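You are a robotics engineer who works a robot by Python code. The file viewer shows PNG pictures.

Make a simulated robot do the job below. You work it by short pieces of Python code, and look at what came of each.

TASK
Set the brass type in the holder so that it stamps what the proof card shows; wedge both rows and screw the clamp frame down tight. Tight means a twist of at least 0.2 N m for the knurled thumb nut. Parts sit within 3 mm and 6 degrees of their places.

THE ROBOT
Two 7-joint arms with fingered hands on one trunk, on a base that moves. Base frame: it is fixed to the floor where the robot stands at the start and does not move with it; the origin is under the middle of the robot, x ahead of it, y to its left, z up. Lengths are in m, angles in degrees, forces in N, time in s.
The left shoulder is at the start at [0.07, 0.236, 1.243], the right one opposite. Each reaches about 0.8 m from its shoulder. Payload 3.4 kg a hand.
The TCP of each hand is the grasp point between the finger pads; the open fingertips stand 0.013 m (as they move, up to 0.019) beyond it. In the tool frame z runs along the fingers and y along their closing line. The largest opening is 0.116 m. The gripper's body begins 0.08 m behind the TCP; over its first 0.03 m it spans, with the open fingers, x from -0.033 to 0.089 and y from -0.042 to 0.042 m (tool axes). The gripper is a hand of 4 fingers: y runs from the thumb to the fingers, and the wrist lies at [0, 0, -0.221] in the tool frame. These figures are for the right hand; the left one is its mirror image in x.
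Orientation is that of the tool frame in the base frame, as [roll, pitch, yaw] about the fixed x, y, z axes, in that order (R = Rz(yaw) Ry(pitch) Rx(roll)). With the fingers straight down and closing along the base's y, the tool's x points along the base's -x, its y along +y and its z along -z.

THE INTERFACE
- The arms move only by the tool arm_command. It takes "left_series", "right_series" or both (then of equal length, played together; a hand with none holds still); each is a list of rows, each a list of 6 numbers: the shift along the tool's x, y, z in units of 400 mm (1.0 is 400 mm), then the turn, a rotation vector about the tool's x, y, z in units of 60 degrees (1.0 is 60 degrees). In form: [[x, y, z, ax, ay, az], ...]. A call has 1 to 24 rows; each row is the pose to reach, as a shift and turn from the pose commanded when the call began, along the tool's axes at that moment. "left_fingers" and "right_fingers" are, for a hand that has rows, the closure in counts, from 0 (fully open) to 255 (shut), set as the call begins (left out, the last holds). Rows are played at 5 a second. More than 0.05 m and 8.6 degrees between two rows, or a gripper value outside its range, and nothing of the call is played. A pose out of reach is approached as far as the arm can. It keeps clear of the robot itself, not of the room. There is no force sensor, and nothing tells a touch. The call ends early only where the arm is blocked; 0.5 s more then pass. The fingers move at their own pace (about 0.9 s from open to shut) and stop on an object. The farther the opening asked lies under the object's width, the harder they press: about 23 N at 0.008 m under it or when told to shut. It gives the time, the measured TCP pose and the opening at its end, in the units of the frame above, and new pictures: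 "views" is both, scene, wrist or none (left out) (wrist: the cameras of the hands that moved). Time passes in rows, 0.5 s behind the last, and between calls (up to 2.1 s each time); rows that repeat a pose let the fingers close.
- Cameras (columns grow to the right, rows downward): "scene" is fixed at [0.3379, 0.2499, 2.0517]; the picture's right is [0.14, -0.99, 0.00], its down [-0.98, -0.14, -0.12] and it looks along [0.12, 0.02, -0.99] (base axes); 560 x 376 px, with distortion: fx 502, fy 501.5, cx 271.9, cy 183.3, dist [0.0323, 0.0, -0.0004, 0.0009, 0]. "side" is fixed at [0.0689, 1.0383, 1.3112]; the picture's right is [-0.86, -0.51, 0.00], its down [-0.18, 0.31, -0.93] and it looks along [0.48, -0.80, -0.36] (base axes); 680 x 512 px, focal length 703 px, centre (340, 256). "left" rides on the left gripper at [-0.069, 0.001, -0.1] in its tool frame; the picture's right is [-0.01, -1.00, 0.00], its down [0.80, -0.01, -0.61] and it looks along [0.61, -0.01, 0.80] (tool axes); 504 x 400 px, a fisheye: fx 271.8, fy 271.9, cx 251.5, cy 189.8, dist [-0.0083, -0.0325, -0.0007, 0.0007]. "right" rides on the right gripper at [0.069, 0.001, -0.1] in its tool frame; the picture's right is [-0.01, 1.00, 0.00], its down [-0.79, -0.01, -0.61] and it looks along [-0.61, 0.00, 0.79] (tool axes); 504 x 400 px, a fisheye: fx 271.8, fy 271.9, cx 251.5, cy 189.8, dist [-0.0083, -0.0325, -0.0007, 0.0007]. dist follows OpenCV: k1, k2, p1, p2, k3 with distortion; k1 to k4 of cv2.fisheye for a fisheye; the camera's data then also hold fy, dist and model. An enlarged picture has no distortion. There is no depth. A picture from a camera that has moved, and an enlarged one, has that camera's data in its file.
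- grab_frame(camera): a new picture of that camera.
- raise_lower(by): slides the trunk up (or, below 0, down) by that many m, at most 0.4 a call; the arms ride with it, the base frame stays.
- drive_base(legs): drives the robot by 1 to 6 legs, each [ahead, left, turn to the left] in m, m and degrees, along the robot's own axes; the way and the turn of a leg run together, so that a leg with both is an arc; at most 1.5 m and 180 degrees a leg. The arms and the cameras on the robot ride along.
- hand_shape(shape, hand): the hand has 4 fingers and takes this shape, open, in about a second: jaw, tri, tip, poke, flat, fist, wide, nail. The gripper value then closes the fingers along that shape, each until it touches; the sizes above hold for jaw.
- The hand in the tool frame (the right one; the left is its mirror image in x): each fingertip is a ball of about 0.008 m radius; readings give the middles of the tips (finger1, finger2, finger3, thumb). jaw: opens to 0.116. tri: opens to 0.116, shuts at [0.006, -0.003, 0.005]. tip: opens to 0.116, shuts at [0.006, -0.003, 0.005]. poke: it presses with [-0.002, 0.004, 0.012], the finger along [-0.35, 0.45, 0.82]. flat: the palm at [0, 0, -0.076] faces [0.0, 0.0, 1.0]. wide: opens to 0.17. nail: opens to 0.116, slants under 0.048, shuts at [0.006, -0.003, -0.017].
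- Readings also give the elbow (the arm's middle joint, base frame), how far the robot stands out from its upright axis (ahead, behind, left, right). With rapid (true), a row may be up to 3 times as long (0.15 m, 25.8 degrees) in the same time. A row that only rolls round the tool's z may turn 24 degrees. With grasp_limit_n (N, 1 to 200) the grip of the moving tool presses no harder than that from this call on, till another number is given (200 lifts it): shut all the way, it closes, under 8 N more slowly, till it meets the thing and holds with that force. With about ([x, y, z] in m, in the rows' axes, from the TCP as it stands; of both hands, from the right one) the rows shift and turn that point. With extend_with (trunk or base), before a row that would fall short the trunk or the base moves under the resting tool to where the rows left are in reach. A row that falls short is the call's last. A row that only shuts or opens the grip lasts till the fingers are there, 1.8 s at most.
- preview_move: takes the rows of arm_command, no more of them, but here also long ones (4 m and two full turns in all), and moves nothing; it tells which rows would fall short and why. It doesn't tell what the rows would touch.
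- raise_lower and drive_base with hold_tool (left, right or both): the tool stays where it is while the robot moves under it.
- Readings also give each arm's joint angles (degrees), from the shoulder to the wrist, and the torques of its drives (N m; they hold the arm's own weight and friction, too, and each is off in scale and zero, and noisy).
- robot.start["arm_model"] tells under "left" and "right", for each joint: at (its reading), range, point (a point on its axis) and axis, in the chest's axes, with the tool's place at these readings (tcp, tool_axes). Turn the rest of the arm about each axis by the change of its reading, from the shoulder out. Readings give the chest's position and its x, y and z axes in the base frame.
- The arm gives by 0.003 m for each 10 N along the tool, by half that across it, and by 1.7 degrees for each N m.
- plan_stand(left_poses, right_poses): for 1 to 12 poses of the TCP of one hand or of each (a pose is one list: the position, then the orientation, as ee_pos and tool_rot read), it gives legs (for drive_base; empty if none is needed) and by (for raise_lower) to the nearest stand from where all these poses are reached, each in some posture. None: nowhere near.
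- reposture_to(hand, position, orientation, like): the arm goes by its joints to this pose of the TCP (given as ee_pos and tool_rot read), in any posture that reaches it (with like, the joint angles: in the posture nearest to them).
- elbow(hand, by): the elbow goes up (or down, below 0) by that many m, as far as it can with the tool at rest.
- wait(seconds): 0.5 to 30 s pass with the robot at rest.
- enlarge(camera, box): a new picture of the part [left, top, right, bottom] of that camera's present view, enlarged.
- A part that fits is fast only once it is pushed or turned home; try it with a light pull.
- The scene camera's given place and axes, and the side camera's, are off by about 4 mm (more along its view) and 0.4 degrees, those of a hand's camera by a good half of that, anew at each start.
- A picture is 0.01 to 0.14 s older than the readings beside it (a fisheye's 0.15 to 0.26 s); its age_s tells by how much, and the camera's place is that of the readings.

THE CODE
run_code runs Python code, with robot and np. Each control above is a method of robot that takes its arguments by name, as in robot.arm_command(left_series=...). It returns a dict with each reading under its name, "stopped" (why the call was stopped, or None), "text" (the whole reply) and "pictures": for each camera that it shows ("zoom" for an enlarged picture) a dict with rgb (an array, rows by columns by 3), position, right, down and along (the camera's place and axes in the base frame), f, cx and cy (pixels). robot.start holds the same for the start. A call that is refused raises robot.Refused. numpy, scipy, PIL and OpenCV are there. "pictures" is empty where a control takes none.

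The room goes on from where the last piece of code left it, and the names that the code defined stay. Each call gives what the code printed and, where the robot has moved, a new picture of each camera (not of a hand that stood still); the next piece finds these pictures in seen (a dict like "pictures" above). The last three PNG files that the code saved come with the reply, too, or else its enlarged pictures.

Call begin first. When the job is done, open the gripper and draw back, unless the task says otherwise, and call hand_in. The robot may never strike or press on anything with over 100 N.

Request:
begin()

```text
The code runs in /workdir/runs/start0.
clock: 0.0
left_ee_pos: [0.3402, 0.3938, 1.189]
left_tool_rot: [-179.9, -0.1, -179.9]
left_finger_gap: 0.1158
left_shape: jaw
left_fingertips: [[-0.019, 0.0662, 0.0054], [0.019, 0.0658, 0.0051], [0.0191, -0.0663, 0.0046], [-0.0188, -0.0666, 0.005]]
left_joint angles: [23.4, 101.2, 3.1, 116.8, -67.7, 108.5, -61.5]
left_joint torques: [3.56, 10.32, 5.36, -1.88, -0.05, -0.01, 0.03]
left_elbow: [0.0743, 0.5061, 1.3045]
right_ee_pos: [0.2817, 0.0441, 1.322]
right_tool_rot: [-180.0, -0.1, 179.9]
right_finger_gap: 0.1157
right_shape: jaw
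right_fingertips: [[0.0193, 0.0663, 0.0051], [-0.0192, 0.066, 0.0042], [-0.0192, -0.0657, 0.0049], [0.0191, -0.0662, 0.0049]]
right_joint angles: [122.3, 3.6, -64.5, 86.6, 124.2, -115.1, 8.4]
right_joint torques: [8.46, 2.15, 3.28, -2.16, -0.01, -0.11, 0.14]
right_elbow: [0.2937, -0.2241, 1.4038]
trunk travel left (down, up): [-0.75, 0.19]
robot x, y, heading: [-0.0031, -0.0002, -0.2]
stands out: [0.435, 0.263, 0.575, 0.299]
chest position: [0.0021, 0.0022, 1.2442]
chest axes: [[1.0, 0.0, -0.0018], [0.0, 1.0, -0.0017], [0.0018, 0.0017, 1.0]]
at 0 s; pictures: scene, right, left, side
```

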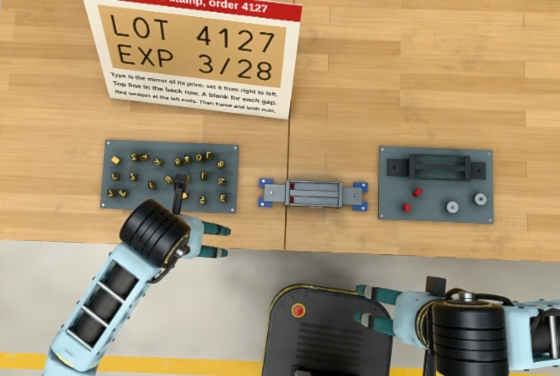

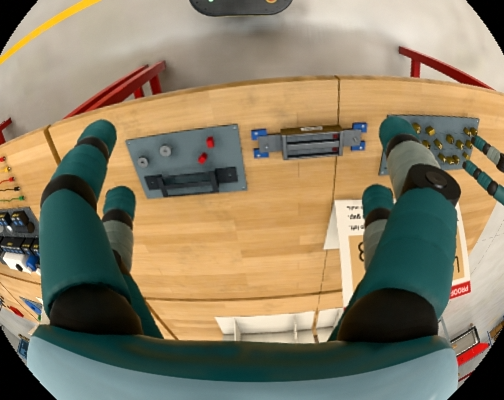

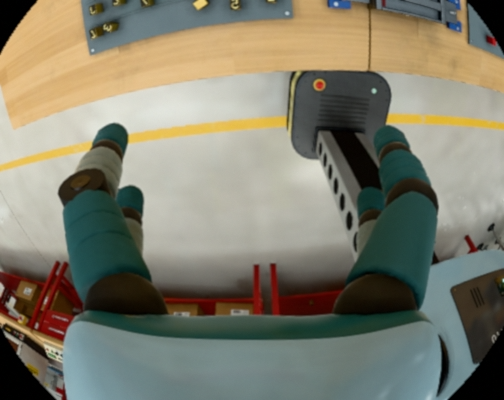

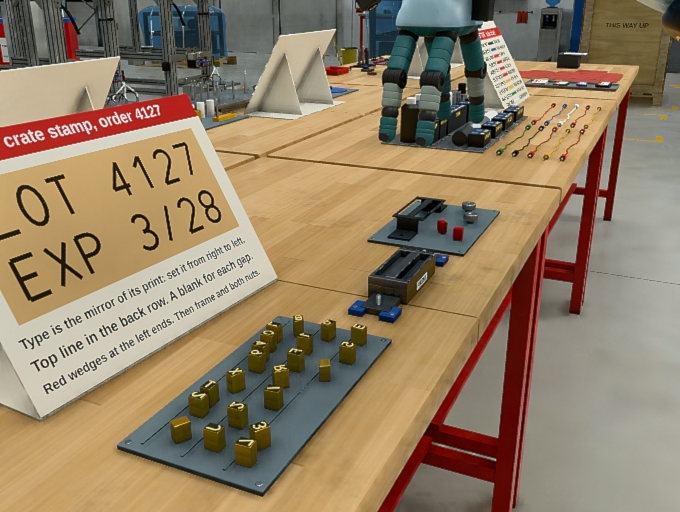

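```python
import numpy as np, cv2, json
from PIL import Image
print(robot.start.keys())
print(robot.start['arm_model'])
for k,v in robot.start['pictures'].items():
    print(k,{a:(b if a!='rgb' else b.shape) for a,b in v.items()})
def save(p,name):
    Image.fromarray(p['rgb'] if isinstance(p,dict) else p).save(name)
z1=robot.enlarge(camera='scene',box=[95,130,245,230])
z2=robot.enlarge(camera='scene',box=[250,160,376,230])
z3=robot.enlarge(camera='scene',box=[370,135,505,230])
print(z1['text'])
for i,z in enumerate([z1,z2,z3]): 
    p=z['pictures']['zoom']; print({a:(b if a!='rgb' else b.shape) for a,b in p.items()}); save(p,f'z{i}.png')
```

```text
dict_keys(['stopped', 'text', 'clock', 'left_ee_pos', 'left_tool_rot', 'left_finger_gap', 'left_shape', 'left_fingertips', 'left_joint angles', 'left_joint torques', 'left_elbow', 'right_ee_pos', 'right_tool_rot', 'right_finger_gap', 'right_shape', 'right_fingertips', 'right_joint angles', 'right_joint torques', 'right_elbow', 'trunk travel left (down, up)', 'robot x, y, heading', 'stands out', 'chest position', 'chest axes', 'pictures', 'arm_model'])
{'left': {'at': [23.39, 101.21, 3.14, 116.83, -67.72, 108.46, -61.52], 'range': [[-66.0, 170.0], [-23.0, 147.0], [-147.0, 147.0], [2.0, 144.0], [-164.0, 164.0], [-115.0, 115.0], [-172.0, 172.0]], 'point': [[0.0677, 0.1671, 0.0005], [0.0677, 0.234, 0.0006], [0.0613, 0.3145, 0.0154], [0.0721, 0.5019, 0.0626], [0.1626, 0.4829, 0.1039], [0.3345, 0.3894, 0.1695], [0.3347, 0.3895, 0.1145]], 'axis': [[0.0, -1.0, -0.0017], [0.9171, -0.0007, 0.3987], [0.0775, -0.9806, -0.1799], [0.4408, 0.1956, -0.8761], [-0.833, 0.4528, -0.318], [0.4766, 0.8791, 0.0034], [-0.0028, -0.0023, 1.0]], 'slides': [False, False, False, False, False, False, False], 'tcp': [0.3352, 0.3899, -0.0519], 'tool_axes':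 [[-1.0, -0.0002, -0.0028], [-0.0002, 1.0, 0.0023], [0.0028, 0.0023, -1.0]]}, 'right': {'at': [122.29, 3.55, -64.45, 86.6, 124.15, -115.14, 8.41], 'range': [[-66.0, 170.0], [-23.0, 147.0], [-147.0, 147.0], [2.0, 144.0], [-164.0, 164.0], [-115.0, 115.0], [-172.0, 172.0]], 'point': [[0.0677, -0.1712, -0.0001], [0.0677, -0.2381, -0.0002], [0.1369, -0.2433, 0.0437], [0.2929, -0.2295, 0.1574], [0.3044, -0.146, 0.2135], [0.2768, 0.0386, 0.3015], [0.277, 0.0388, 0.2465]], 'axis': [[0.0, -1.0, -0.0017], [0.5358, 0.0014, -0.8443], [0.8427, -0.0628, 0.5347], [-0.506, -0.4316, 0.7468], [-0.1335, 0.8945, 0.4266], [0.9892, 0.1462, 0.0031], [0.0028, 0.0023, -1.0]], 'slides': [False, False, False, False, False, False, False], 'tcp': [0.2774, 0.0391, 0.0801], 'tool_axes': [[-1.0, 0.0001, -0.0028], [0.0001, 1.0, 0.0023], [0.0028, 0.0023, -1.0]]}}
scene {'position': array([0.3379, 0.2499, 2.0517]), 'right': array([ 0.1399, -0.9902,  0.    ]), 'down': array([-0.9827, -0.1388, -0.1224]), 'along': array([ 0.1212,  0.0171, -0.9925]), 'f': 502.0, 'cx': 271.9, 'cy': 183.3, 'fy': 501.5, 'dist': array([ 0.0323,  0.    , -0.0004,  0.0009,  0.    ]), 'model': 'radial', 'age_s': 0.037, 'rgb': (376, 560, 3)}
right {'position': array([0.2135, 0.0445, 1.4222]), 'right': array([ 1.e-02,  1.e+00, -8.e-04]), 'down': array([ 0.7961, -0.0075,  0.6051]), 'along': array([ 0.6051, -0.0067, -0.7961]), 'f': 271.8, 'cx': 251.5, 'cy': 189.8, 'fy': 271.9, 'dist': array([-0.0083, -0.0325, -0.0007,  0.0007]), 'model': 'fisheye', 'age_s': 0.184, 'rgb': (400, 504, 3)}
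left {'position': array([0.4086, 0.3946, 1.2883]), 'right': array([ 0.0089, -1.    ,  0.0016]), 'down': array([-0.7937, -0.006 ,  0.6083]), 'along': array([-0.6082, -0.0067, -0.7937]), 'f': 271.8, 'cx': 251.5, 'cy': 189.8, 'fy': 271.9, 'dist': array([-0.0083, -0.0325, -0.0007,  0.0007]), 'model': 'fisheye', 'age_s': 0.206, 'rgb': (400, 504, 3)}
side {'position': array([0.0689, 1.0383, 1.3112]), 'right': array([-0.8594, -0.5113,  0.    ]), 'down': array([-0.1819,  0.3058, -0.9346]), 'along': array([ 0.4779, -0.8031, -0.3558]), 'f': 703.4, 'cx': 340.0, 'cy': 256.0, 'age_s': 0.022, 'rgb': (512, 680, 3)}
3.75 times; it has an f, cx and cy of its own
{'position': array([0.3379, 0.2499, 2.0517]), 'right': array([ 0.1399, -0.9902,  0.    ]), 'down': array([-0.9827, -0.1388, -0.1224]), 'along': array([ 0.1212,  0.0171, -0.9925]), 'f': 1880.7, 'cx': 660.8, 'cy': 200.1, 'age_s': 0.037, 'rgb': (375, 560, 3)}
{'position': array([0.3379, 0.2499, 2.0517]), 'right': array([ 0.1399, -0.9902,  0.    ]), 'down': array([-0.9827, -0.1388, -0.1224]), 'along': array([ 0.1212,  0.0171, -0.9925]), 'f': 2234.0, 'cx': 97.4, 'cy': 135.6, 'age_s': 0.037, 'rgb': (375, 560, 3)}
{'position': array([0.3379, 0.2499, 2.0517]), 'right': array([ 0.1399, -0.9902,  0.    ]), 'down': array([-0.9827, -0.1388, -0.1224]), 'along': array([ 0.1212,  0.0171, -0.9925]), 'f': 1984.6, 'cx': -370.7, 'cy': 190.7, 'age_s': 0.037, 'rgb': (375, 560, 3)}
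at 0 s; pictures: z0.png, z1.png, z2.png
```

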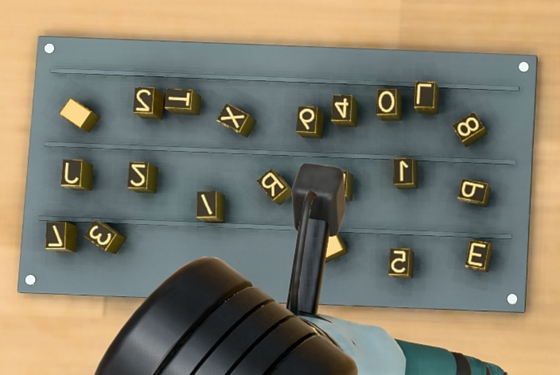

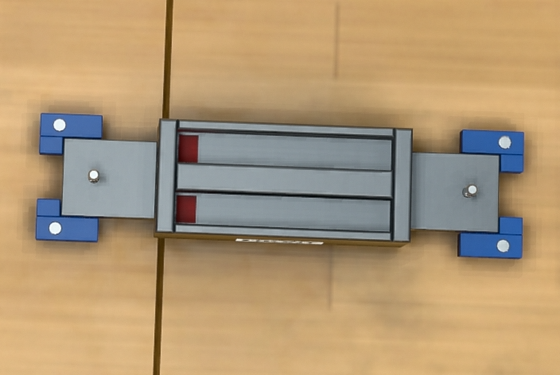

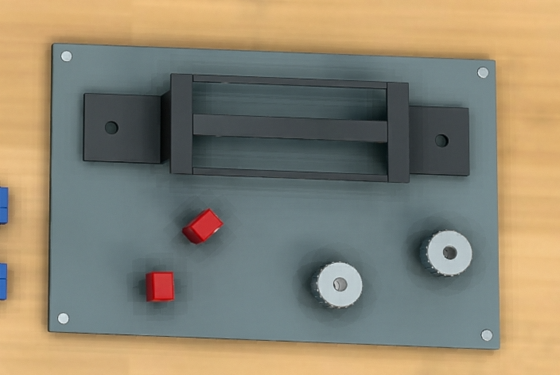

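```python
z1=robot.enlarge(camera='side',box=[330,230,470,335])
z2=robot.enlarge(camera='side',box=[360,180,510,270])
z3=robot.enlarge(camera='scene',box=[80,0,310,125])
for i,z in enumerate([z1,z2,z3]): 
    p=z['pictures']['zoom']; save(p,f'z{i}.png')
```

```text
at 0 s; pictures: z0.png, z1.png, z2.png
```

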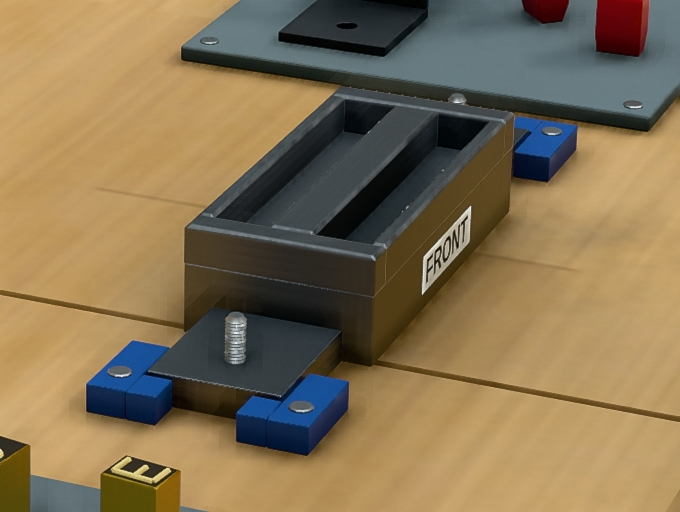

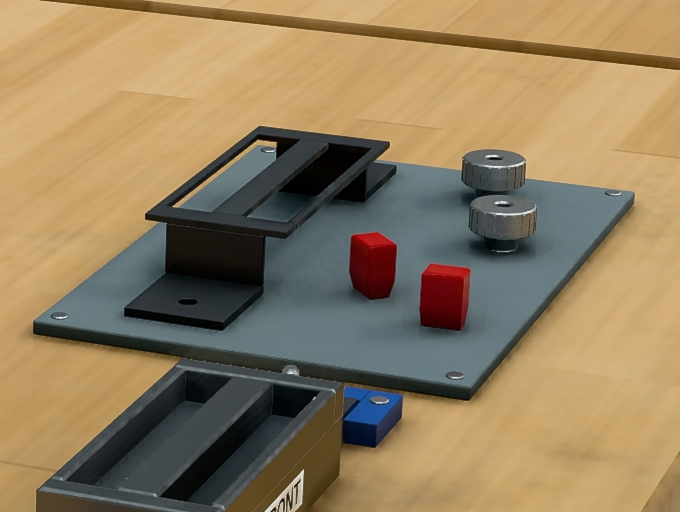

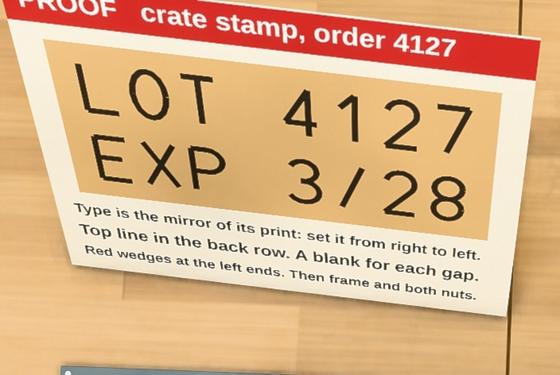

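```python
from scipy.spatial.transform import Rotation as Rot
def ray(p,u,v):
    f=p['f']; fy=p.get('fy',f)
    m=p.get('model')
    K=np.array([[f,0,p['cx']],[0,fy,p['cy']],[0,0,1.]])
    if m=='fisheye':
        xd=(u-p['cx'])/f; yd=(v-p['cy'])/fy; td=np.hypot(xd,yd); k=p['dist']; t=td
        for _ in range(20):
            g=t*(1+k[0]*t**2+k[1]*t**4+k[2]*t**6+k[3]*t**8)-td
            dg=1+3*k[0]*t**2+5*k[1]*t**4+7*k[2]*t**6+9*k[3]*t**8
            t-=g/dg
        d=np.array([np.sin(t)*xd/max(td,1e-9),np.sin(t)*yd/max(td,1e-9),np.cos(t)])
    elif m=='radial':
        q=cv2.undistortPoints(np.array([[[u,v]]],float),K,np.array(p['dist']))[0,0]; d=np.array([q[0],q[1],1])
    else: d=np.array([(u-p['cx'])/f,(v-p['cy'])/fy,1])
    w=d[0]*np.array(p['right'])+d[1]*np.array(p['down'])+d[2]*np.array(p['along'])
    return np.array(p['position'],float),w/np.linalg.norm(w)
def proj(p,X):
    X=np.atleast_2d(np.array(X,float))-np.array(p['position'])
    c=np.stack([X@np.array(p['right']),X@np.array(p['down']),X@np.array(p['along'])],1)
    f=p['f']; fy=p.get('fy',f); m=p.get('model')
    if m=='fisheye':
        r=np.hypot(c[:,0],c[:,1]); t=np.arctan2(r,c[:,2]); k=p['dist']
        td=t*(1+k[0]*t**2+k[1]*t**4+k[2]*t**6+k[3]*t**8)
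        x=td*c[:,0]/np.maximum(r,1e-9); y=td*c[:,1]/np.maximum(r,1e-9)
    else:
        x=c[:,0]/c[:,2]; y=c[:,1]/c[:,2]
        if m=='radial':
            k1,k2,p1,p2,k3=p['dist']; r2=x*x+y*y; s=1+k1*r2+k2*r2**2+k3*r2**3
            x,y=x*s+2*p1*x*y+p2*(r2+2*x*x), y*s+p1*(r2+2*y*y)+2*p2*x*y
    return np.stack([x*f+p['cx'],y*fy+p['cy']],1)
def onz(p,u,v,z):
    o,d=ray(p,u,v); return o+d*(z-o[2])/d[2]
def tri(*obs):
    A=np.zeros((3,3)); b=np.zeros(3); rs=[ray(*o) for o in obs]
    for o,d in rs:
        M=np.eye(3)-np.outer(d,d); A+=M; b+=M@o
    X=np.linalg.solve(A,b)
    return X,[float(np.linalg.norm(np.cross(X-o,d))) for o,d in rs]
np.set_printoptions(precision=4,suppress=True,linewidth=160)
def zoom(cam,box):
    return robot.enlarge(camera=cam,box=[int(b) for b in box])['pictures']['zoom']
sH=zoom('scene',[250,160,376,230]); sT=zoom('scene',[370,135,505,230]); sY=zoom('scene',[95,130,245,230])
dH=zoom('side',[330,230,470,335]); dT=zoom('side',[360,180,510,270])
print('stud L',tri((sH,93,175),(dH,235,316)))
print('stud R',tri((sH,472,189),(dH,457,97)))
print('blue screw',tri((sH,59,124),(dH,119,371)),tri((sH,55,228),(dH,301,406)),tri((sH,503,246),(dH,551,131)))
print('holder corner FL',tri((sH,156,233),(dH,379,255)))
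print('holder corner BL',tri((sH,161,119),(dH,187,226)))
print('holder corner FR',tri((sH,411,242),(dH,513,113)))
print('tray screws',tri((sT,66,56),(dT,59,315)),tri((sT,63,318),(dT,455,375)),tri((sT,487,335),(dT,614,193)))
print('nuts',tri((sT,340,284),(dT,503,203)),tri((sT,450,253),(dT,494,157)))
print('wedges',tri((sT,160,287),(dT,445,271)),tri((sT,204,226),(dT,373,240)))
print('frame hole',tri((sT,111,127),(dT,187,301)))
print('frame corner',tri((sT,172,73),(dT,146,214)),tri((sT,170,173),(dT,283,234)),tri((sT,409,182),(dT,390,142)))
a=zoom('side',[130,390,300,500]); b=zoom('side',[220,300,400,410]);save(a,'z0.png');save(b,'z1.png')
```

```text
stud L (array([0.4598, 0.2709, 0.9277]), [0.005293389297828419, 0.005293389297828278])
stud R (array([0.4797, 0.0799, 0.9276]), [0.005291332056308901, 0.00529133205630911])
blue screw (array([0.4846, 0.2921, 0.9136]), [0.005032221904601856, 0.005032221904601836]) (array([0.4315, 0.2864, 0.9137]), [0.005112340667470678, 0.005112340667470545]) (array([0.4549, 0.0587, 0.9137]), [0.00560372565033732, 0.0056037256503371925])
holder corner FL (array([0.4339, 0.2352, 0.9387]), [0.004929856999351215, 0.004929856999351238])
holder corner BL (array([0.4915, 0.2408, 0.937 ]), [0.0051590281731815546, 0.005159028173181529])
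holder corner FR (array([0.448 , 0.1084, 0.9374]), [0.005486468744733909, 0.005486468744733967])
tray screws (array([0.5965, 0.0303, 0.9108]), [0.005553485737096539, 0.00555348573709648]) (array([0.4441, 0.0143, 0.9109]), [0.0053312243672585784, 0.005331224367258477]) (array([ 0.4686, -0.2278,  0.9111]), [0.005435566633153359, 0.005435566633153497])
nuts (array([ 0.4839, -0.1351,  0.929 ]), [0.005618830243474622, 0.0056188302434746935]) (array([ 0.5105, -0.1952,  0.9288]), [0.0059040010750282335, 0.005904001075028107])
wedges (array([ 0.4678, -0.0333,  0.9324]), [0.005878678163660363, 0.005878678163660382]) (array([ 0.5056, -0.0543,  0.9323]), [0.0057903866396315454, 0.005790386639631599])
frame hole (array([0.5577, 0.0003, 0.9145]), [0.005472357548525627, 0.005472357548525854])
frame corner (array([ 0.5892, -0.0258,  0.9368]), [0.005275715823694583, 0.005275715823694604]) (array([ 0.5325, -0.0307,  0.9367]), [0.006005377530615652, 0.0060053775306155785]) (array([ 0.5458, -0.1652,  0.9375]), [0.005493303962046397, 0.005493303962046415])
at 0 s; pictures: z0.png, z1.png
```

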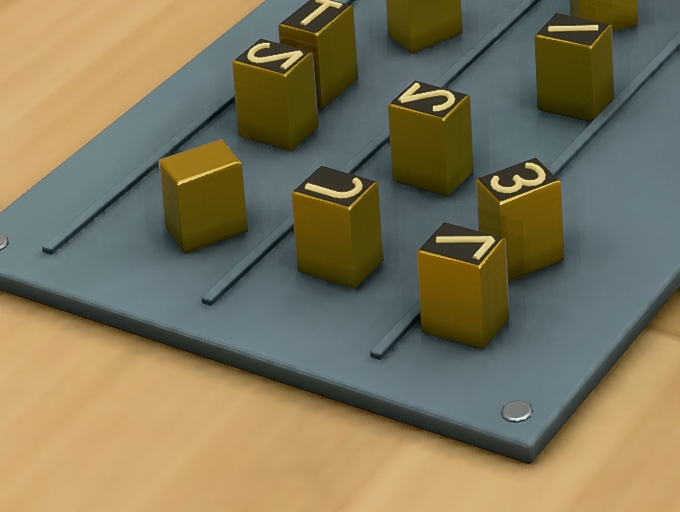

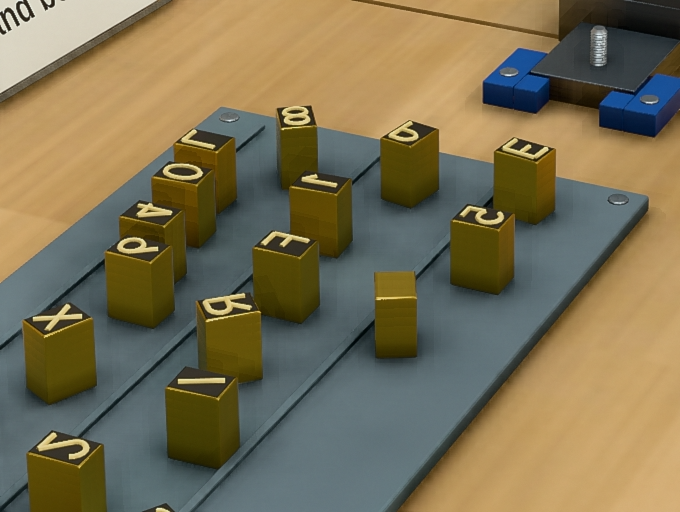

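```python
import pickle
LAST=dict(robot.start)
def RM(rpy): return Rot.from_euler('xyz',rpy,degrees=True).as_matrix()
def RPY(R): return Rot.from_matrix(R).as_euler('xyz',degrees=True)
def meas(h,r=None):
    r=r or LAST
    return np.array(r[h+'_ee_pos'],float),RM(r[h+'_tool_rot'])
CMD={h:meas(h) for h in ('left','right')}
def Rz(a): return Rot.from_euler('z',a,degrees=True).as_matrix()
def down(yaw): # yaw 0: tool x=-X, y=+Y, z=-Z
    return Rz(yaw)@np.diag([-1.,1,-1])
def yaw_of(R): return np.degrees(np.arctan2(-R[0,1],R[1,1]))
def upd(r):
    for k,v in r.items():
        if k!='pictures': LAST[k]=v
    return r
def mkrows(h,poses):
    p0,R0=CMD[h]
    return [[float(x) for x in np.r_[R0.T@(p-p0)/0.4,np.degrees(Rot.from_matrix(R0.T@R).as_rotvec())/60]] for p,R in poses]
def interp(p0,R0,p1,R1,step=0.04,ast=8.0,nmin=1):
    rv=Rot.from_matrix(R0.T@R1).as_rotvec()
    n=int(max(nmin,np.ceil(np.linalg.norm(p1-p0)/step-1e-6),np.ceil(np.degrees(np.linalg.norm(rv))/ast-1e-6)))
    return [(p0+(p1-p0)*i/n,R0@Rot.from_rotvec(rv*i/n).as_matrix()) for i in range(1,n+1)]
def play(h,poses,fingers=None,views=None,quiet=True,**kw):
    r=None
    for i in range(0,len(poses),20):
        ch=poses[i:i+20]
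        a={h+'_series':mkrows(h,ch)}
        if fingers is not None: a[h+'_fingers']=int(round(fingers))
        if views and i+20>=len(poses): a['views']=views
        r=upd(robot.arm_command(**a,**kw))
        if r['stopped']:
            print('STOPPED',r['stopped']); CMD[h]=meas(h); return r
        CMD[h]=(np.array(ch[-1][0],float),ch[-1][1])
    return r
def err(h):
    p,R=meas(h); return (p-CMD[h][0])*1000,np.degrees(Rot.from_matrix(R@CMD[h][1].T).as_rotvec())
def go(h,p=None,R=None,step=0.04,ast=8.0,hold=0,nmin=1,**kw):
    p0,R0=CMD[h]
    p=p0 if p is None else np.array(p,float); R=R0 if R is None else R
    ps=interp(p0,R0,p,R,step,ast,nmin); ps+= [ps[-1]]*hold
    return play(h,ps,**kw)
def st(h):
    p,R=meas(h); e=err(h)
    print(h,'t',LAST['clock'],'pos',p,'yaw %.1f'%yaw_of(R),'err',e[0].round(1),e[1].round(1),'gap',LAST[h+'_finger_gap'],'J',LAST[h+'_joint angles'])
r=go('left',[0.30,0.42,1.19],down(0)); st('left')
r=upd(robot.hand_shape(shape='tip',hand='left')); print(r['text'])
a=zoom('scene',[95,130,245,230]); save(a,'z0.png')
```

```text
left t 1.8 pos [0.2966 0.4193 1.1911] yaw 0.1 err [-3.4 -0.7  1.1] [-0.1  0.1  0.1] gap 0.1158 J [50.6, 113.5, -25.7, 121.4, -62.5, 104.3, -70.0]
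clock: 2.7
left_ee_pos: [0.2963, 0.4193, 1.1911]
left_tool_rot: [-179.9, -0.1, -179.9]
left_finger_gap: 0.1158
left_shape: tip
left_fingertips: [[-0.019, 0.0662, 0.0054], [0.019, 0.0658, 0.0051], [0.0191, -0.0663, 0.0046], [-0.0188, -0.0666, 0.005]]
left_joint angles: [50.6, 113.5, -25.7, 121.4, -62.5, 104.3, -70.1]
left_joint torques: [1.67, 7.35, 5.25, -2.54, 0.0, 0.01, 0.03]
left_elbow: [0.011, 0.4946, 1.3256]
right_ee_pos: [0.2817, 0.0442, 1.3221]
right_tool_rot: [-180.0, -0.1, 179.9]
right_finger_gap: 0.1157
right_shape: jaw
right_fingertips: [[0.0193, 0.0663, 0.0051], [-0.0192, 0.066, 0.0042], [-0.0192, -0.0657, 0.0049], [0.0191, -0.0662, 0.0049]]
right_joint angles: [122.2, 3.5, -64.5, 86.6, 124.1, -115.2, 8.4]
right_joint torques: [8.38, 2.2, 3.37, -2.31, -0.02, -0.1, 0.14]
right_elbow: [0.295, -0.2256, 1.4021]
trunk travel left (down, up): [-0.75, 0.19]
robot x, y, heading: [-0.0031, -0.0002, -0.2]
stands out: [0.391, 0.263, 0.565, 0.299]
chest position: [0.0017, 0.0022, 1.2447]
chest axes: [[1.0, 0.0, -0.0016], [0.0, 1.0, -0.0017], [0.0016, 0.0017, 1.0]]
at 3 s; pictures: scene, left, side, z0.png
```

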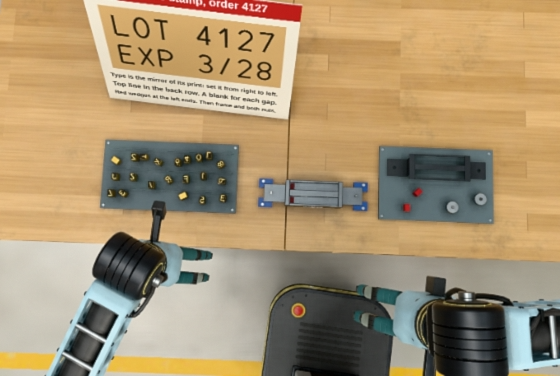

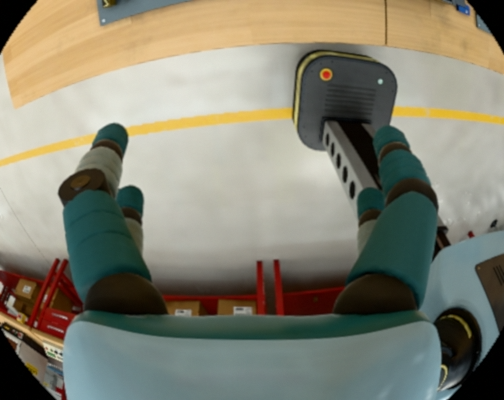

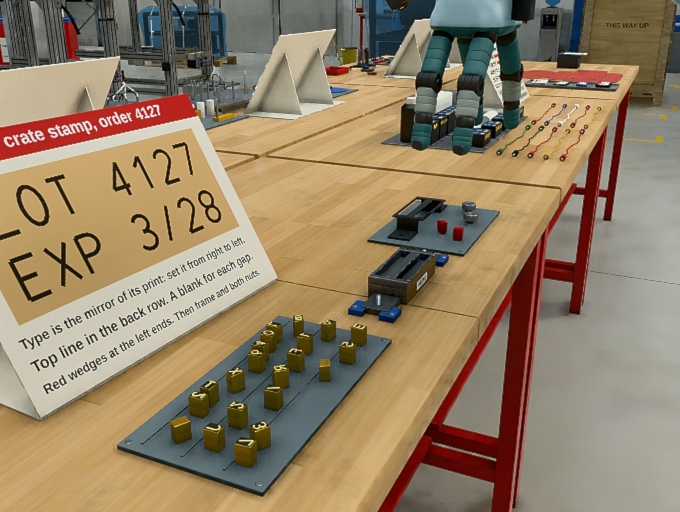

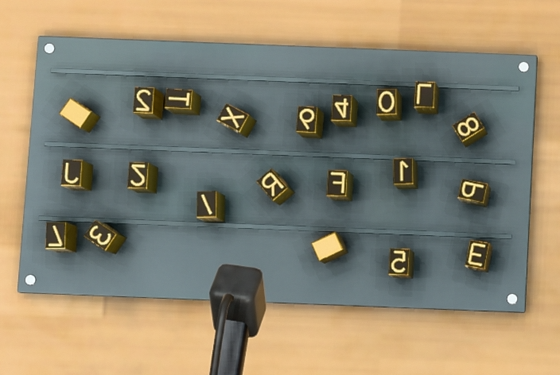

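```python
r=go('left',[0.38,0.46,1.06],down(0),hold=2); st('left')
for c in [100,170,200,220,255]:
    r=go('left',fingers=c); print(c,LAST['left_finger_gap'],LAST['left_fingertips'],err('left')[0])
r=go('left',fingers=215); print(LAST['left_finger_gap'],LAST['left_fingertips'])
P=robot.grab_frame(camera='side')['pictures']['side']
uv=proj(P,meas('left')[0]+[0,0,0.05])[0]; print(uv)
a=zoom('side',[uv[0]-120,max(0,uv[1]-90),uv[0]+120,uv[1]+90]); save(a,'z0.png')
P=robot.grab_frame(camera='right')['pictures']['right']
uv=proj(P,meas('left')[0]+[0,0,0.05])[0]; print(uv)
```

```text
left t 5.0 pos [0.3781 0.4611 1.062 ] yaw 0.1 err [-1.9  1.1  2. ] [-0.1  0.1  0.1] gap 0.1158 J [33.7, 98.8, -31.1, 109.5, -82.2, 90.3, -75.2]
100 0.0704 [[-0.0188, 0.0429, 0.0052], [0.0194, 0.043, 0.0049], [0.0186, -0.0431, 0.0054], [-0.0184, -0.0432, 0.0054]] [-2.1  1.   2.1]
170 0.0386 [[-0.0186, 0.026, 0.0036], [0.0194, 0.0265, 0.0043], [0.0188, -0.0263, 0.0051], [-0.0188, -0.027, 0.0043]] [-2.1  1.   2.1]
200 0.023 [[-0.0193, 0.0162, 0.0035], [0.0196, 0.0167, 0.0042], [0.0184, -0.0164, 0.0045], [-0.0196, -0.0191, 0.0038]] [-2.1  1.   2. ]
220 0.015 [[-0.0192, 0.0151, 0.0041], [0.0197, 0.0142, 0.004], [0.0191, -0.0141, 0.004], [-0.0188, -0.0159, 0.0052]] [-2.1  1.   2. ]
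255 0.0002 [[-0.0189, 0.0045, 0.0041], [0.0191, 0.0055, 0.0043], [0.0187, -0.0056, 0.004], [-0.0191, -0.0053, 0.0037]] [-2.1  1.   2.1]
0.0175 [[-0.019, 0.017, 0.0055], [0.0188, 0.0168, 0.0047], [0.0196, -0.0168, 0.0049], [-0.019, -0.0169, 0.0056]]
[370.5404 207.9779]
[484.1927 156.6183]
at 12 s; pictures: scene, left, side, z0.png
```

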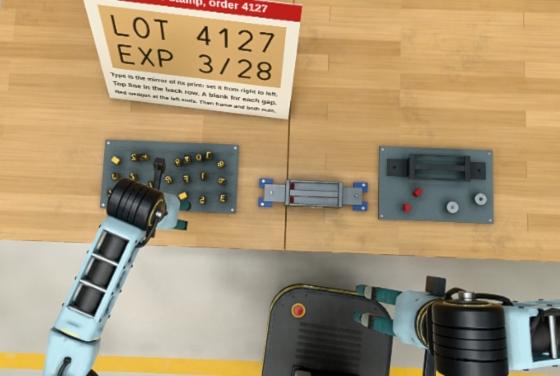

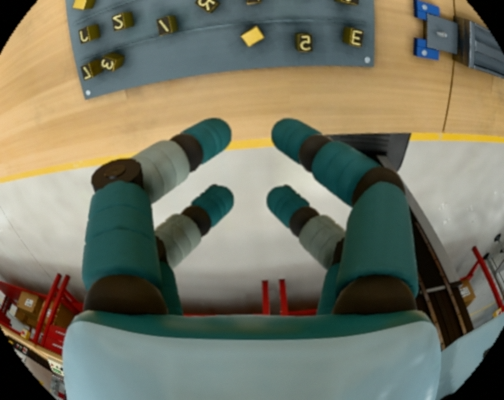

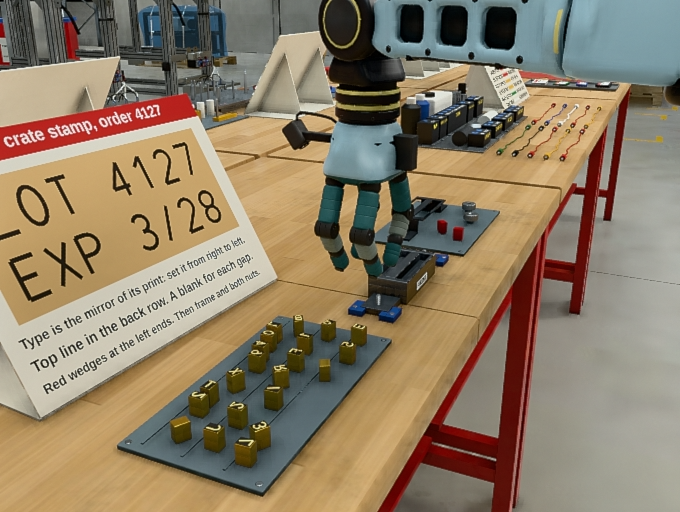

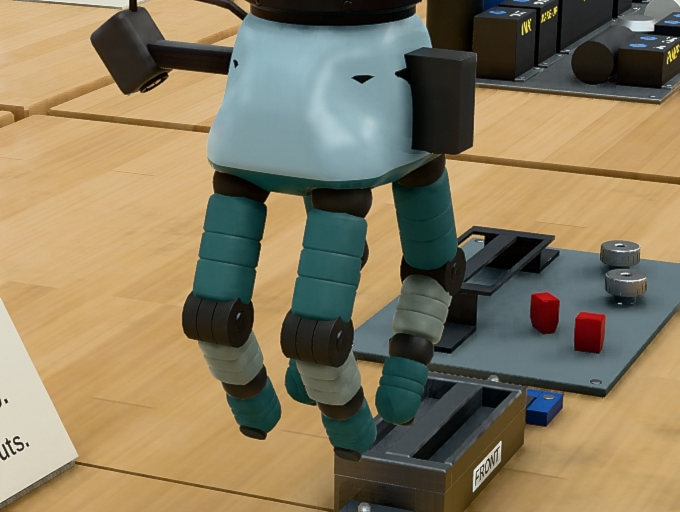

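```python
ims=[]
for sh in ['tri','nail']:
    r=upd(robot.hand_shape(shape=sh,hand='left'))
    for c in [100,150,180,200,220,255]:
        r=go('left',fingers=c); print(sh,c,LAST['left_finger_gap'],LAST['left_fingertips'])
    r=go('left',fingers=215); print(LAST['left_finger_gap'],LAST['left_fingertips'])
    a=zoom('side',[290,160,450,280]); b=zoom('left',[120,80,380,280])
    save(np.hstack([cv2.resize(a['rgb'],(680,512)),cv2.resize(b['rgb'],(660,512))]),f'z_{sh}.png')
```

```text
tri 100 0.0702 [[-0.0184, 0.0435, 0.0051], [0.019, 0.0434, 0.006], [0.0191, -0.0432, 0.005], [-0.0192, -0.0435, 0.0055]]
tri 150 0.0466 [[-0.0184, 0.0318, 0.0057], [0.0191, 0.0323, 0.0052], [0.0189, -0.0321, 0.0059], [-0.0197, -0.0315, 0.0048]]
tri 180 0.0343 [[-0.019, 0.0247, 0.0046], [0.019, 0.0241, 0.0042], [0.0194, -0.0244, 0.0043], [-0.019, -0.0252, 0.0046]]
tri 200 0.0257 [[-0.0191, 0.0205, 0.0039], [0.0183, 0.02, 0.0042], [0.0191, -0.02, 0.0042], [-0.0186, -0.0199, 0.0031]]
tri 220 0.0145 [[-0.019, 0.0108, 0.002], [0.0189, 0.0104, 0.0021], [0.0188, -0.0102, 0.0031], [-0.0184, -0.0135, 0.0033]]
tri 255 0.0001 [[-0.019, 0.0065, 0.0031], [0.0193, 0.0057, 0.0034], [0.0184, -0.0058, 0.0038], [-0.0194, -0.0049, 0.004]]
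0.0182 [[-0.0189, 0.0174, 0.0047], [0.0192, 0.0174, 0.0039], [0.0194, -0.0173, 0.0035], [-0.019, -0.0173, 0.0048]]
nail 100 0.0706 [[-0.0179, 0.0432, 0.0024], [0.019, 0.0428, 0.0018], [0.0195, -0.0441, 0.0026], [-0.0184, -0.0438, 0.0035]]
nail 150 0.046 [[-0.019, 0.0252, -0.015], [0.0198, 0.0235, -0.0132], [0.0182, -0.0249, -0.0135], [-0.0184, -0.0259, -0.0139]]
nail 180 0.0322 [[-0.0187, 0.0247, -0.017], [0.0195, 0.0247, -0.0172], [0.019, -0.0245, -0.0167], [-0.0188, -0.0236, -0.0164]]
nail 200 0.0246 [[-0.0193, 0.02, -0.0178], [0.0196, 0.02, -0.0174], [0.0192, -0.0196, -0.0171], [-0.0183, -0.0203, -0.0168]]
nail 220 0.0152 [[-0.0189, 0.015, -0.0185], [0.0188, 0.0154, -0.0176], [0.0189, -0.0149, -0.0174], [-0.0182, -0.0161, -0.0186]]
nail 255 0.0001 [[-0.0197, 0.0047, -0.019], [0.0185, 0.0045, -0.0188], [0.0195, -0.0043, -0.0189], [-0.0185, -0.0048, -0.0189]]
0.0184 [[-0.0185, 0.0175, -0.0175], [0.0189, 0.0164, -0.0178], [0.0196, -0.016, -0.0176], [-0.0193, -0.0171, -0.0176]]
at 30 s; pictures: scene, side, z_tri.png, z_nail.png
```

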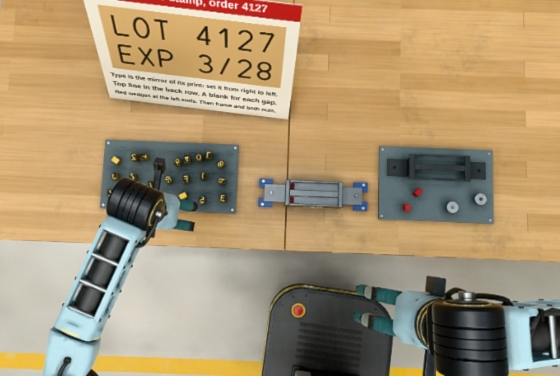

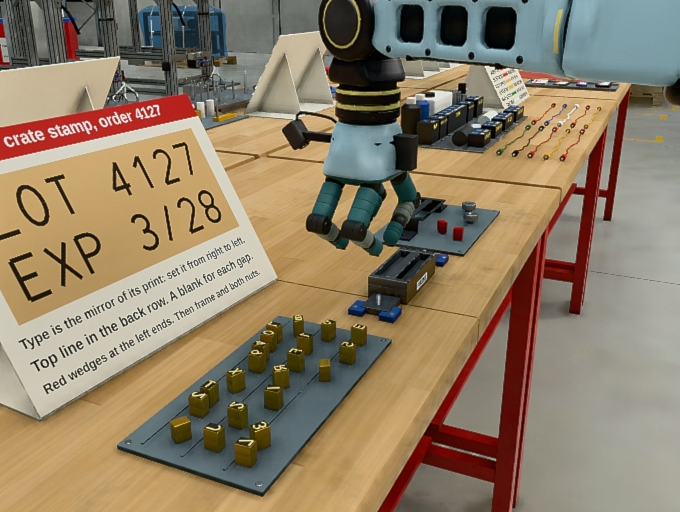

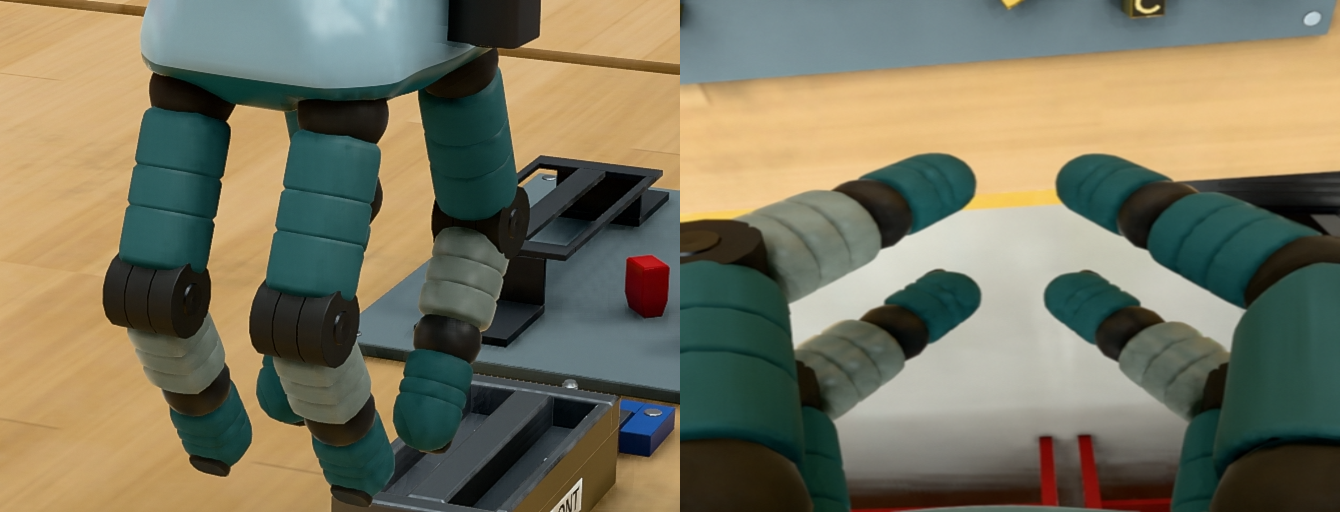

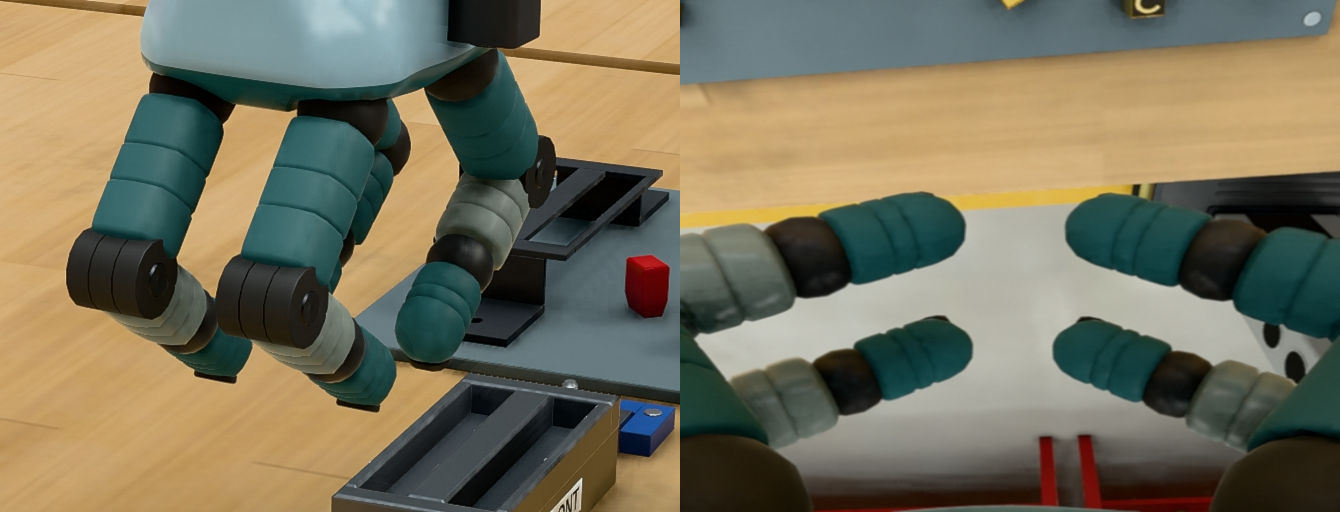

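```python
def sync(h): CMD[h]=meas(h)
r=upd(robot.hand_shape(shape='jaw',hand='left'))
r=upd(robot.raise_lower(by=0.10)); sync('left'); sync('right'); st('left'); st('right')
def Ry(a): return Rot.from_euler('y',a,degrees=True).as_matrix()
def Rx(a): return Rot.from_euler('x',a,degrees=True).as_matrix()
# move right hand aside first
r=go('right',[0.33,-0.15,1.30],down(0)); st('right')
r=go('left',[0.42,0.25,1.10],down(45)); st('left')
r=go('left',[0.465,0.20,1.02],down(96),hold=1); st('left')
P=robot.grab_frame(camera='left')['pictures']['left']
print({a:(b if a!='rgb' else b.shape) for a,b in P.items()})
a=zoom('left',[150,40,350,200]); print({k:(b if k!='rgb' else b.shape) for k,b in a.items()}); save(a,'z0.png')
```

```text
left t 33.1 pos [0.3774 0.4617 1.1596] yaw 0.1 err [0. 0. 0.] [0. 0. 0.] gap 0.1153 J [34.5, 98.9, -31.8, 109.5, -82.1, 90.4, -75.3]
right t 33.1 pos [0.2824 0.0439 1.4211] yaw -0.1 err [0. 0. 0.] [0. 0. 0.] gap 0.1157 J [122.4, 3.5, -64.3, 86.2, 124.2, -115.5, 8.3]
right t 35.6 pos [ 0.329  -0.1533  1.3018] yaw -0.1 err [-1.  -3.3  1.8] [ 0.   0.1 -0.1] gap 0.1157 J [117.6, 51.3, -82.0, 123.5, 121.5, -104.0, -12.6]
left t 37.5 pos [0.4212 0.2493 1.099 ] yaw 44.8 err [ 1.2 -0.7 -1. ] [ 0.3 -0.1 -0.2] gap 0.1153 J [49.8, 57.8, -47.9, 117.7, -105.7, 104.8, 4.9]
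left t 40.3 pos [0.4623 0.1974 1.0187] yaw 96.0 err [-2.7 -2.6 -1.3] [ 0.2 -0.2 -0. ] gap 0.1153 J [45.5, 41.9, -52.4, 103.0, -120.4, 100.3, 53.3]
{'position': array([0.4566, 0.2677, 1.1206]), 'right': array([0.9936, 0.1123, 0.0033]), 'down': array([ 0.0873, -0.7913,  0.6052]), 'along': array([ 0.0705, -0.6011, -0.7961]), 'f': 271.8, 'cx': 251.5, 'cy': 189.8, 'fy': 271.9, 'dist': array([-0.0083, -0.0325, -0.0007,  0.0007]), 'model': 'fisheye', 'age_s': 0.228, 'rgb': (400, 504, 3)}
{'position': array([0.4566, 0.2677, 1.1206]), 'right': array([0.9936, 0.1123, 0.0033]), 'down': array([ 0.0873, -0.7913,  0.6052]), 'along': array([ 0.0705, -0.6011, -0.7961]), 'f': 573.6, 'cx': 256.1, 'cy': 429.6, 'age_s': 0.228, 'rgb': (504, 504, 3)}
at 40 s; pictures: scene, right, left, side, z0.png
```

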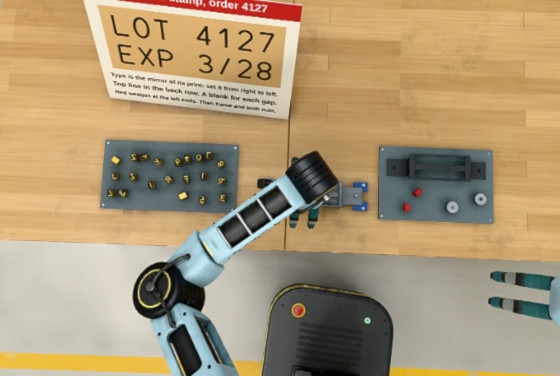

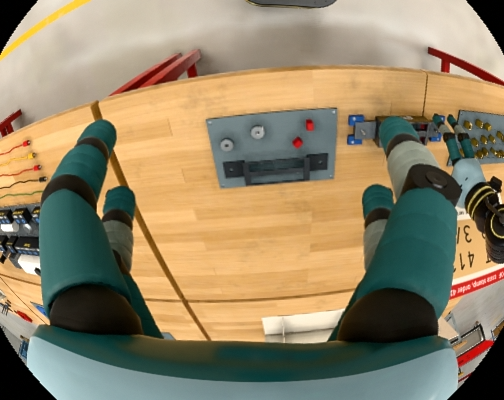

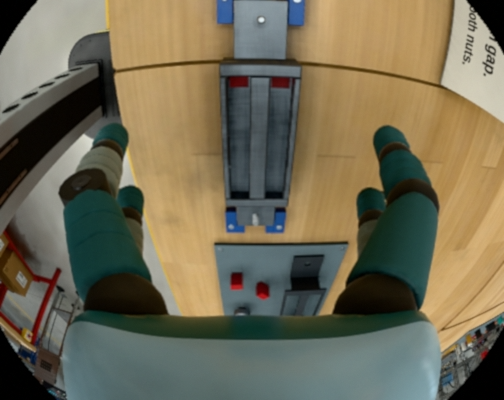

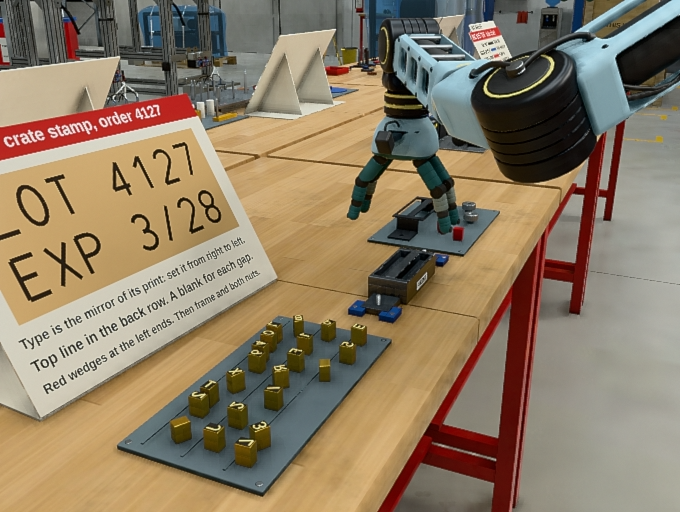

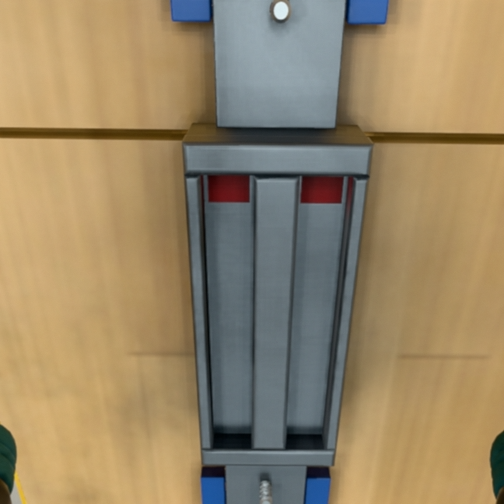

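```python
sY=zoom('scene',[95,130,245,230]) if False else sY
FE={}
for n,(u,v) in dict(yBL=(49,48),yBR=(523,67),yFL=(30,280),yFR=(512,299)).items(): FE[n]=onz(sY,u,v,0.907)
for n,(u,v) in dict(hBL=(59,124),hFL=(55,228),hBR=(505,142),hFR=(503,246)).items(): FE[n]=onz(sH,u,v,0.912)
for n,(u,v) in dict(tBL=(66,56),tFL=(63,318),tBR=(483,72),tFR=(487,335)).items(): FE[n]=onz(sT,u,v,0.907)
print(FE)
def zoom_at(cam,P,X,half):
    uv=proj(P,X)[0]; H,W=P['rgb'].shape[:2]
    if not(half*0.6<uv[0]<W-half*0.6 and half*0.6<uv[1]<H-half*0.6): return None
    box=[max(0,uv[0]-half),max(0,uv[1]-half),min(W,uv[0]+half),min(H,uv[1]+half)]
    return zoom(cam,box)
def grab(cam): return robot.grab_frame(camera=cam)['pictures'][cam]
VIEWS=[]
def rec(h):
    P=grab(h); V=dict(h=h,P=P,meas=meas(h),cmd=CMD[h],J=LAST[h+'_joint angles'],z={})
    for n,X in FE.items():
        uv=proj(P,X)[0]
        if (X-P['position'])@P['along']<0.03 or np.linalg.norm(X-P['position'])>0.45: continue
        if uv[1]>305 or np.hypot(uv[0]-251,uv[1]-190)>245: continue
        if uv[1]>115 and (45<uv[0]<150 or 350<uv[0]<450): continue
        try:
            z=zoom_at(h,P,X,30)
        except robot.Refused as e:
            z=None
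        if z is not None: V['z'][n]=z
    VIEWS.append(V); print(len(VIEWS)-1,list(V['z'])); st(h)
rec('left')
for p,yaw,tilt in [([0.46,0.25,1.02],96,0),([0.46,0.12,1.02],96,0),([0.47,0.22,1.0],96,-20),([0.49,0.30,1.04],45,0),([0.49,0.30,1.04],0,0),([0.48,0.30,1.04],-45,0),([0.46,0.28,1.02],-84,0),([0.46,0.18,1.02],-84,0),([0.45,0.42,1.04],-84,0),([0.44,0.55,1.04],-84,0)]:
    r=go('left',p,down(yaw)@Ry(tilt),hold=2); rec('left')
    if r['stopped']: break
```

```text
{'yBL': array([0.5187, 0.6582, 0.907 ]), 'yBR': array([0.5479, 0.3656, 0.907 ]), 'yFL': array([0.3752, 0.6438, 0.907 ]), 'yFR': array([0.4049, 0.3509, 0.907 ]), 'hBL': array([0.4803, 0.2899, 0.912 ]), 'hFL': array([0.4269, 0.2843, 0.912 ]), 'hBR': array([0.5031, 0.0617, 0.912 ]), 'hFR': array([0.4498, 0.0564, 0.912 ]), 'tBL': array([0.5922, 0.0273, 0.907 ]), 'tFL': array([0.4394, 0.0117, 0.907 ]), 'tBR': array([ 0.6169, -0.2155,  0.907 ]), 'tFR': array([ 0.4639, -0.2313,  0.907 ])}
0 ['hBR', 'hFR', 'tBL', 'tFL']
left t 40.3 pos [0.4623 0.1974 1.0187] yaw 96.0 err [-2.7 -2.6 -1.3] [ 0.2 -0.2 -0. ] gap 0.1153 J [45.5, 41.9, -52.4, 103.0, -120.4, 100.3, 53.3]
1 ['hBL', 'hFL', 'hBR', 'hFR', 'tBL', 'tFL']
left t 41.3 pos [0.4602 0.2486 1.0212] yaw 96.0 err [ 0.2 -1.4  1.2] [ 0.2 -0.2 -0. ] gap 0.1153 J [43.2, 50.0, -49.5, 104.5, -117.2, 97.8, 48.0]
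2 ['hBR', 'hFR', 'tFL']
left t 42.9 pos [0.4573 0.1186 1.0198] yaw 96.0 err [-2.7 -1.4 -0.2] [ 0.2 -0.2 -0. ] gap 0.1153 J [48.6, 30.2, -57.5, 100.5, -124.0, 103.1, 61.9]
3 ['hBL', 'hFL']
left t 44.0 pos [0.4688 0.2219 0.9994] yaw 95.9 err [-1.2  1.9 -0.6] [ 0.1 -0.1 -0.1] gap 0.1153 J [58.2, 36.3, -72.8, 94.3, -125.8, 106.3, 58.7]
4 ['hBL', 'hFL']
left t 45.9 pos [0.4899 0.2984 1.0403] yaw 44.6 err [-0.1 -1.6  0.3] [-0.1 -0.1 -0.4] gap 0.1153 J [60.4, 57.2, -65.8, 96.1, -105.7, 90.2, -10.0]
5 ['yBR', 'yFR', 'hBL', 'hFL', 'hBR', 'hFR', 'tFL']
left t 47.6 pos [0.4893 0.2983 1.0407] yaw -0.4 err [-0.7 -1.7  0.7] [ 0.1 -0.1 -0.4] gap 0.1153 J [62.0, 57.6, -67.9, 96.4, -105.0, 89.4, -54.4]
6 ['yBR', 'yFR', 'hBL', 'hFL']
left t 49.3 pos [0.4788 0.2993 1.0401] yaw -45.0 err [-1.2 -0.7  0.1] [ 0.  -0.1  0. ] gap 0.1153 J [62.7, 59.8, -69.7, 98.9, -103.9, 88.3, -98.2]
7 ['yBR', 'yFR', 'hBL', 'hFL']
left t 51.1 pos [0.4598 0.2805 1.0199] yaw -83.9 err [-0.2  0.5 -0.1] [0.1 0.1 0.1] gap 0.1153 J [61.3, 60.3, -72.7, 103.7, -105.5, 85.5, -132.2]
8 ['yBR', 'yFR', 'hBL', 'hFL']
left t 52.3 pos [0.4592 0.1781 1.0228] yaw -83.8 err [-0.8 -1.9  2.8] [0.1 0.1 0.2] gap 0.1153 J [64.0, 45.8, -76.2, 103.7, -108.7, 89.2, -118.1]
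9 ['yBL', 'yBR', 'yFL', 'yFR']
left t 54.9 pos [0.4518 0.4231 1.0402] yaw -83.9 err [1.8 3.1 0.2] [-0.   0.1  0.1] gap 0.1153 J [60.7, 75.9, -70.2, 96.0, -97.9, 82.0, -154.5]
10 ['yBL', 'yFL']
left t 56.5 pos [0.4411 0.5269 1.0398] yaw -83.6 err [  1.1 -23.1  -0.2] [ 0.5 -0.2  0.4] gap 0.1153 J [80.3, 80.6, -93.0, 81.8, -90.4, 77.0, -172.2]
at 56 s; pictures: scene, left, side, 117_zoom.png, 120_zoom.png, 121_zoom.png
```

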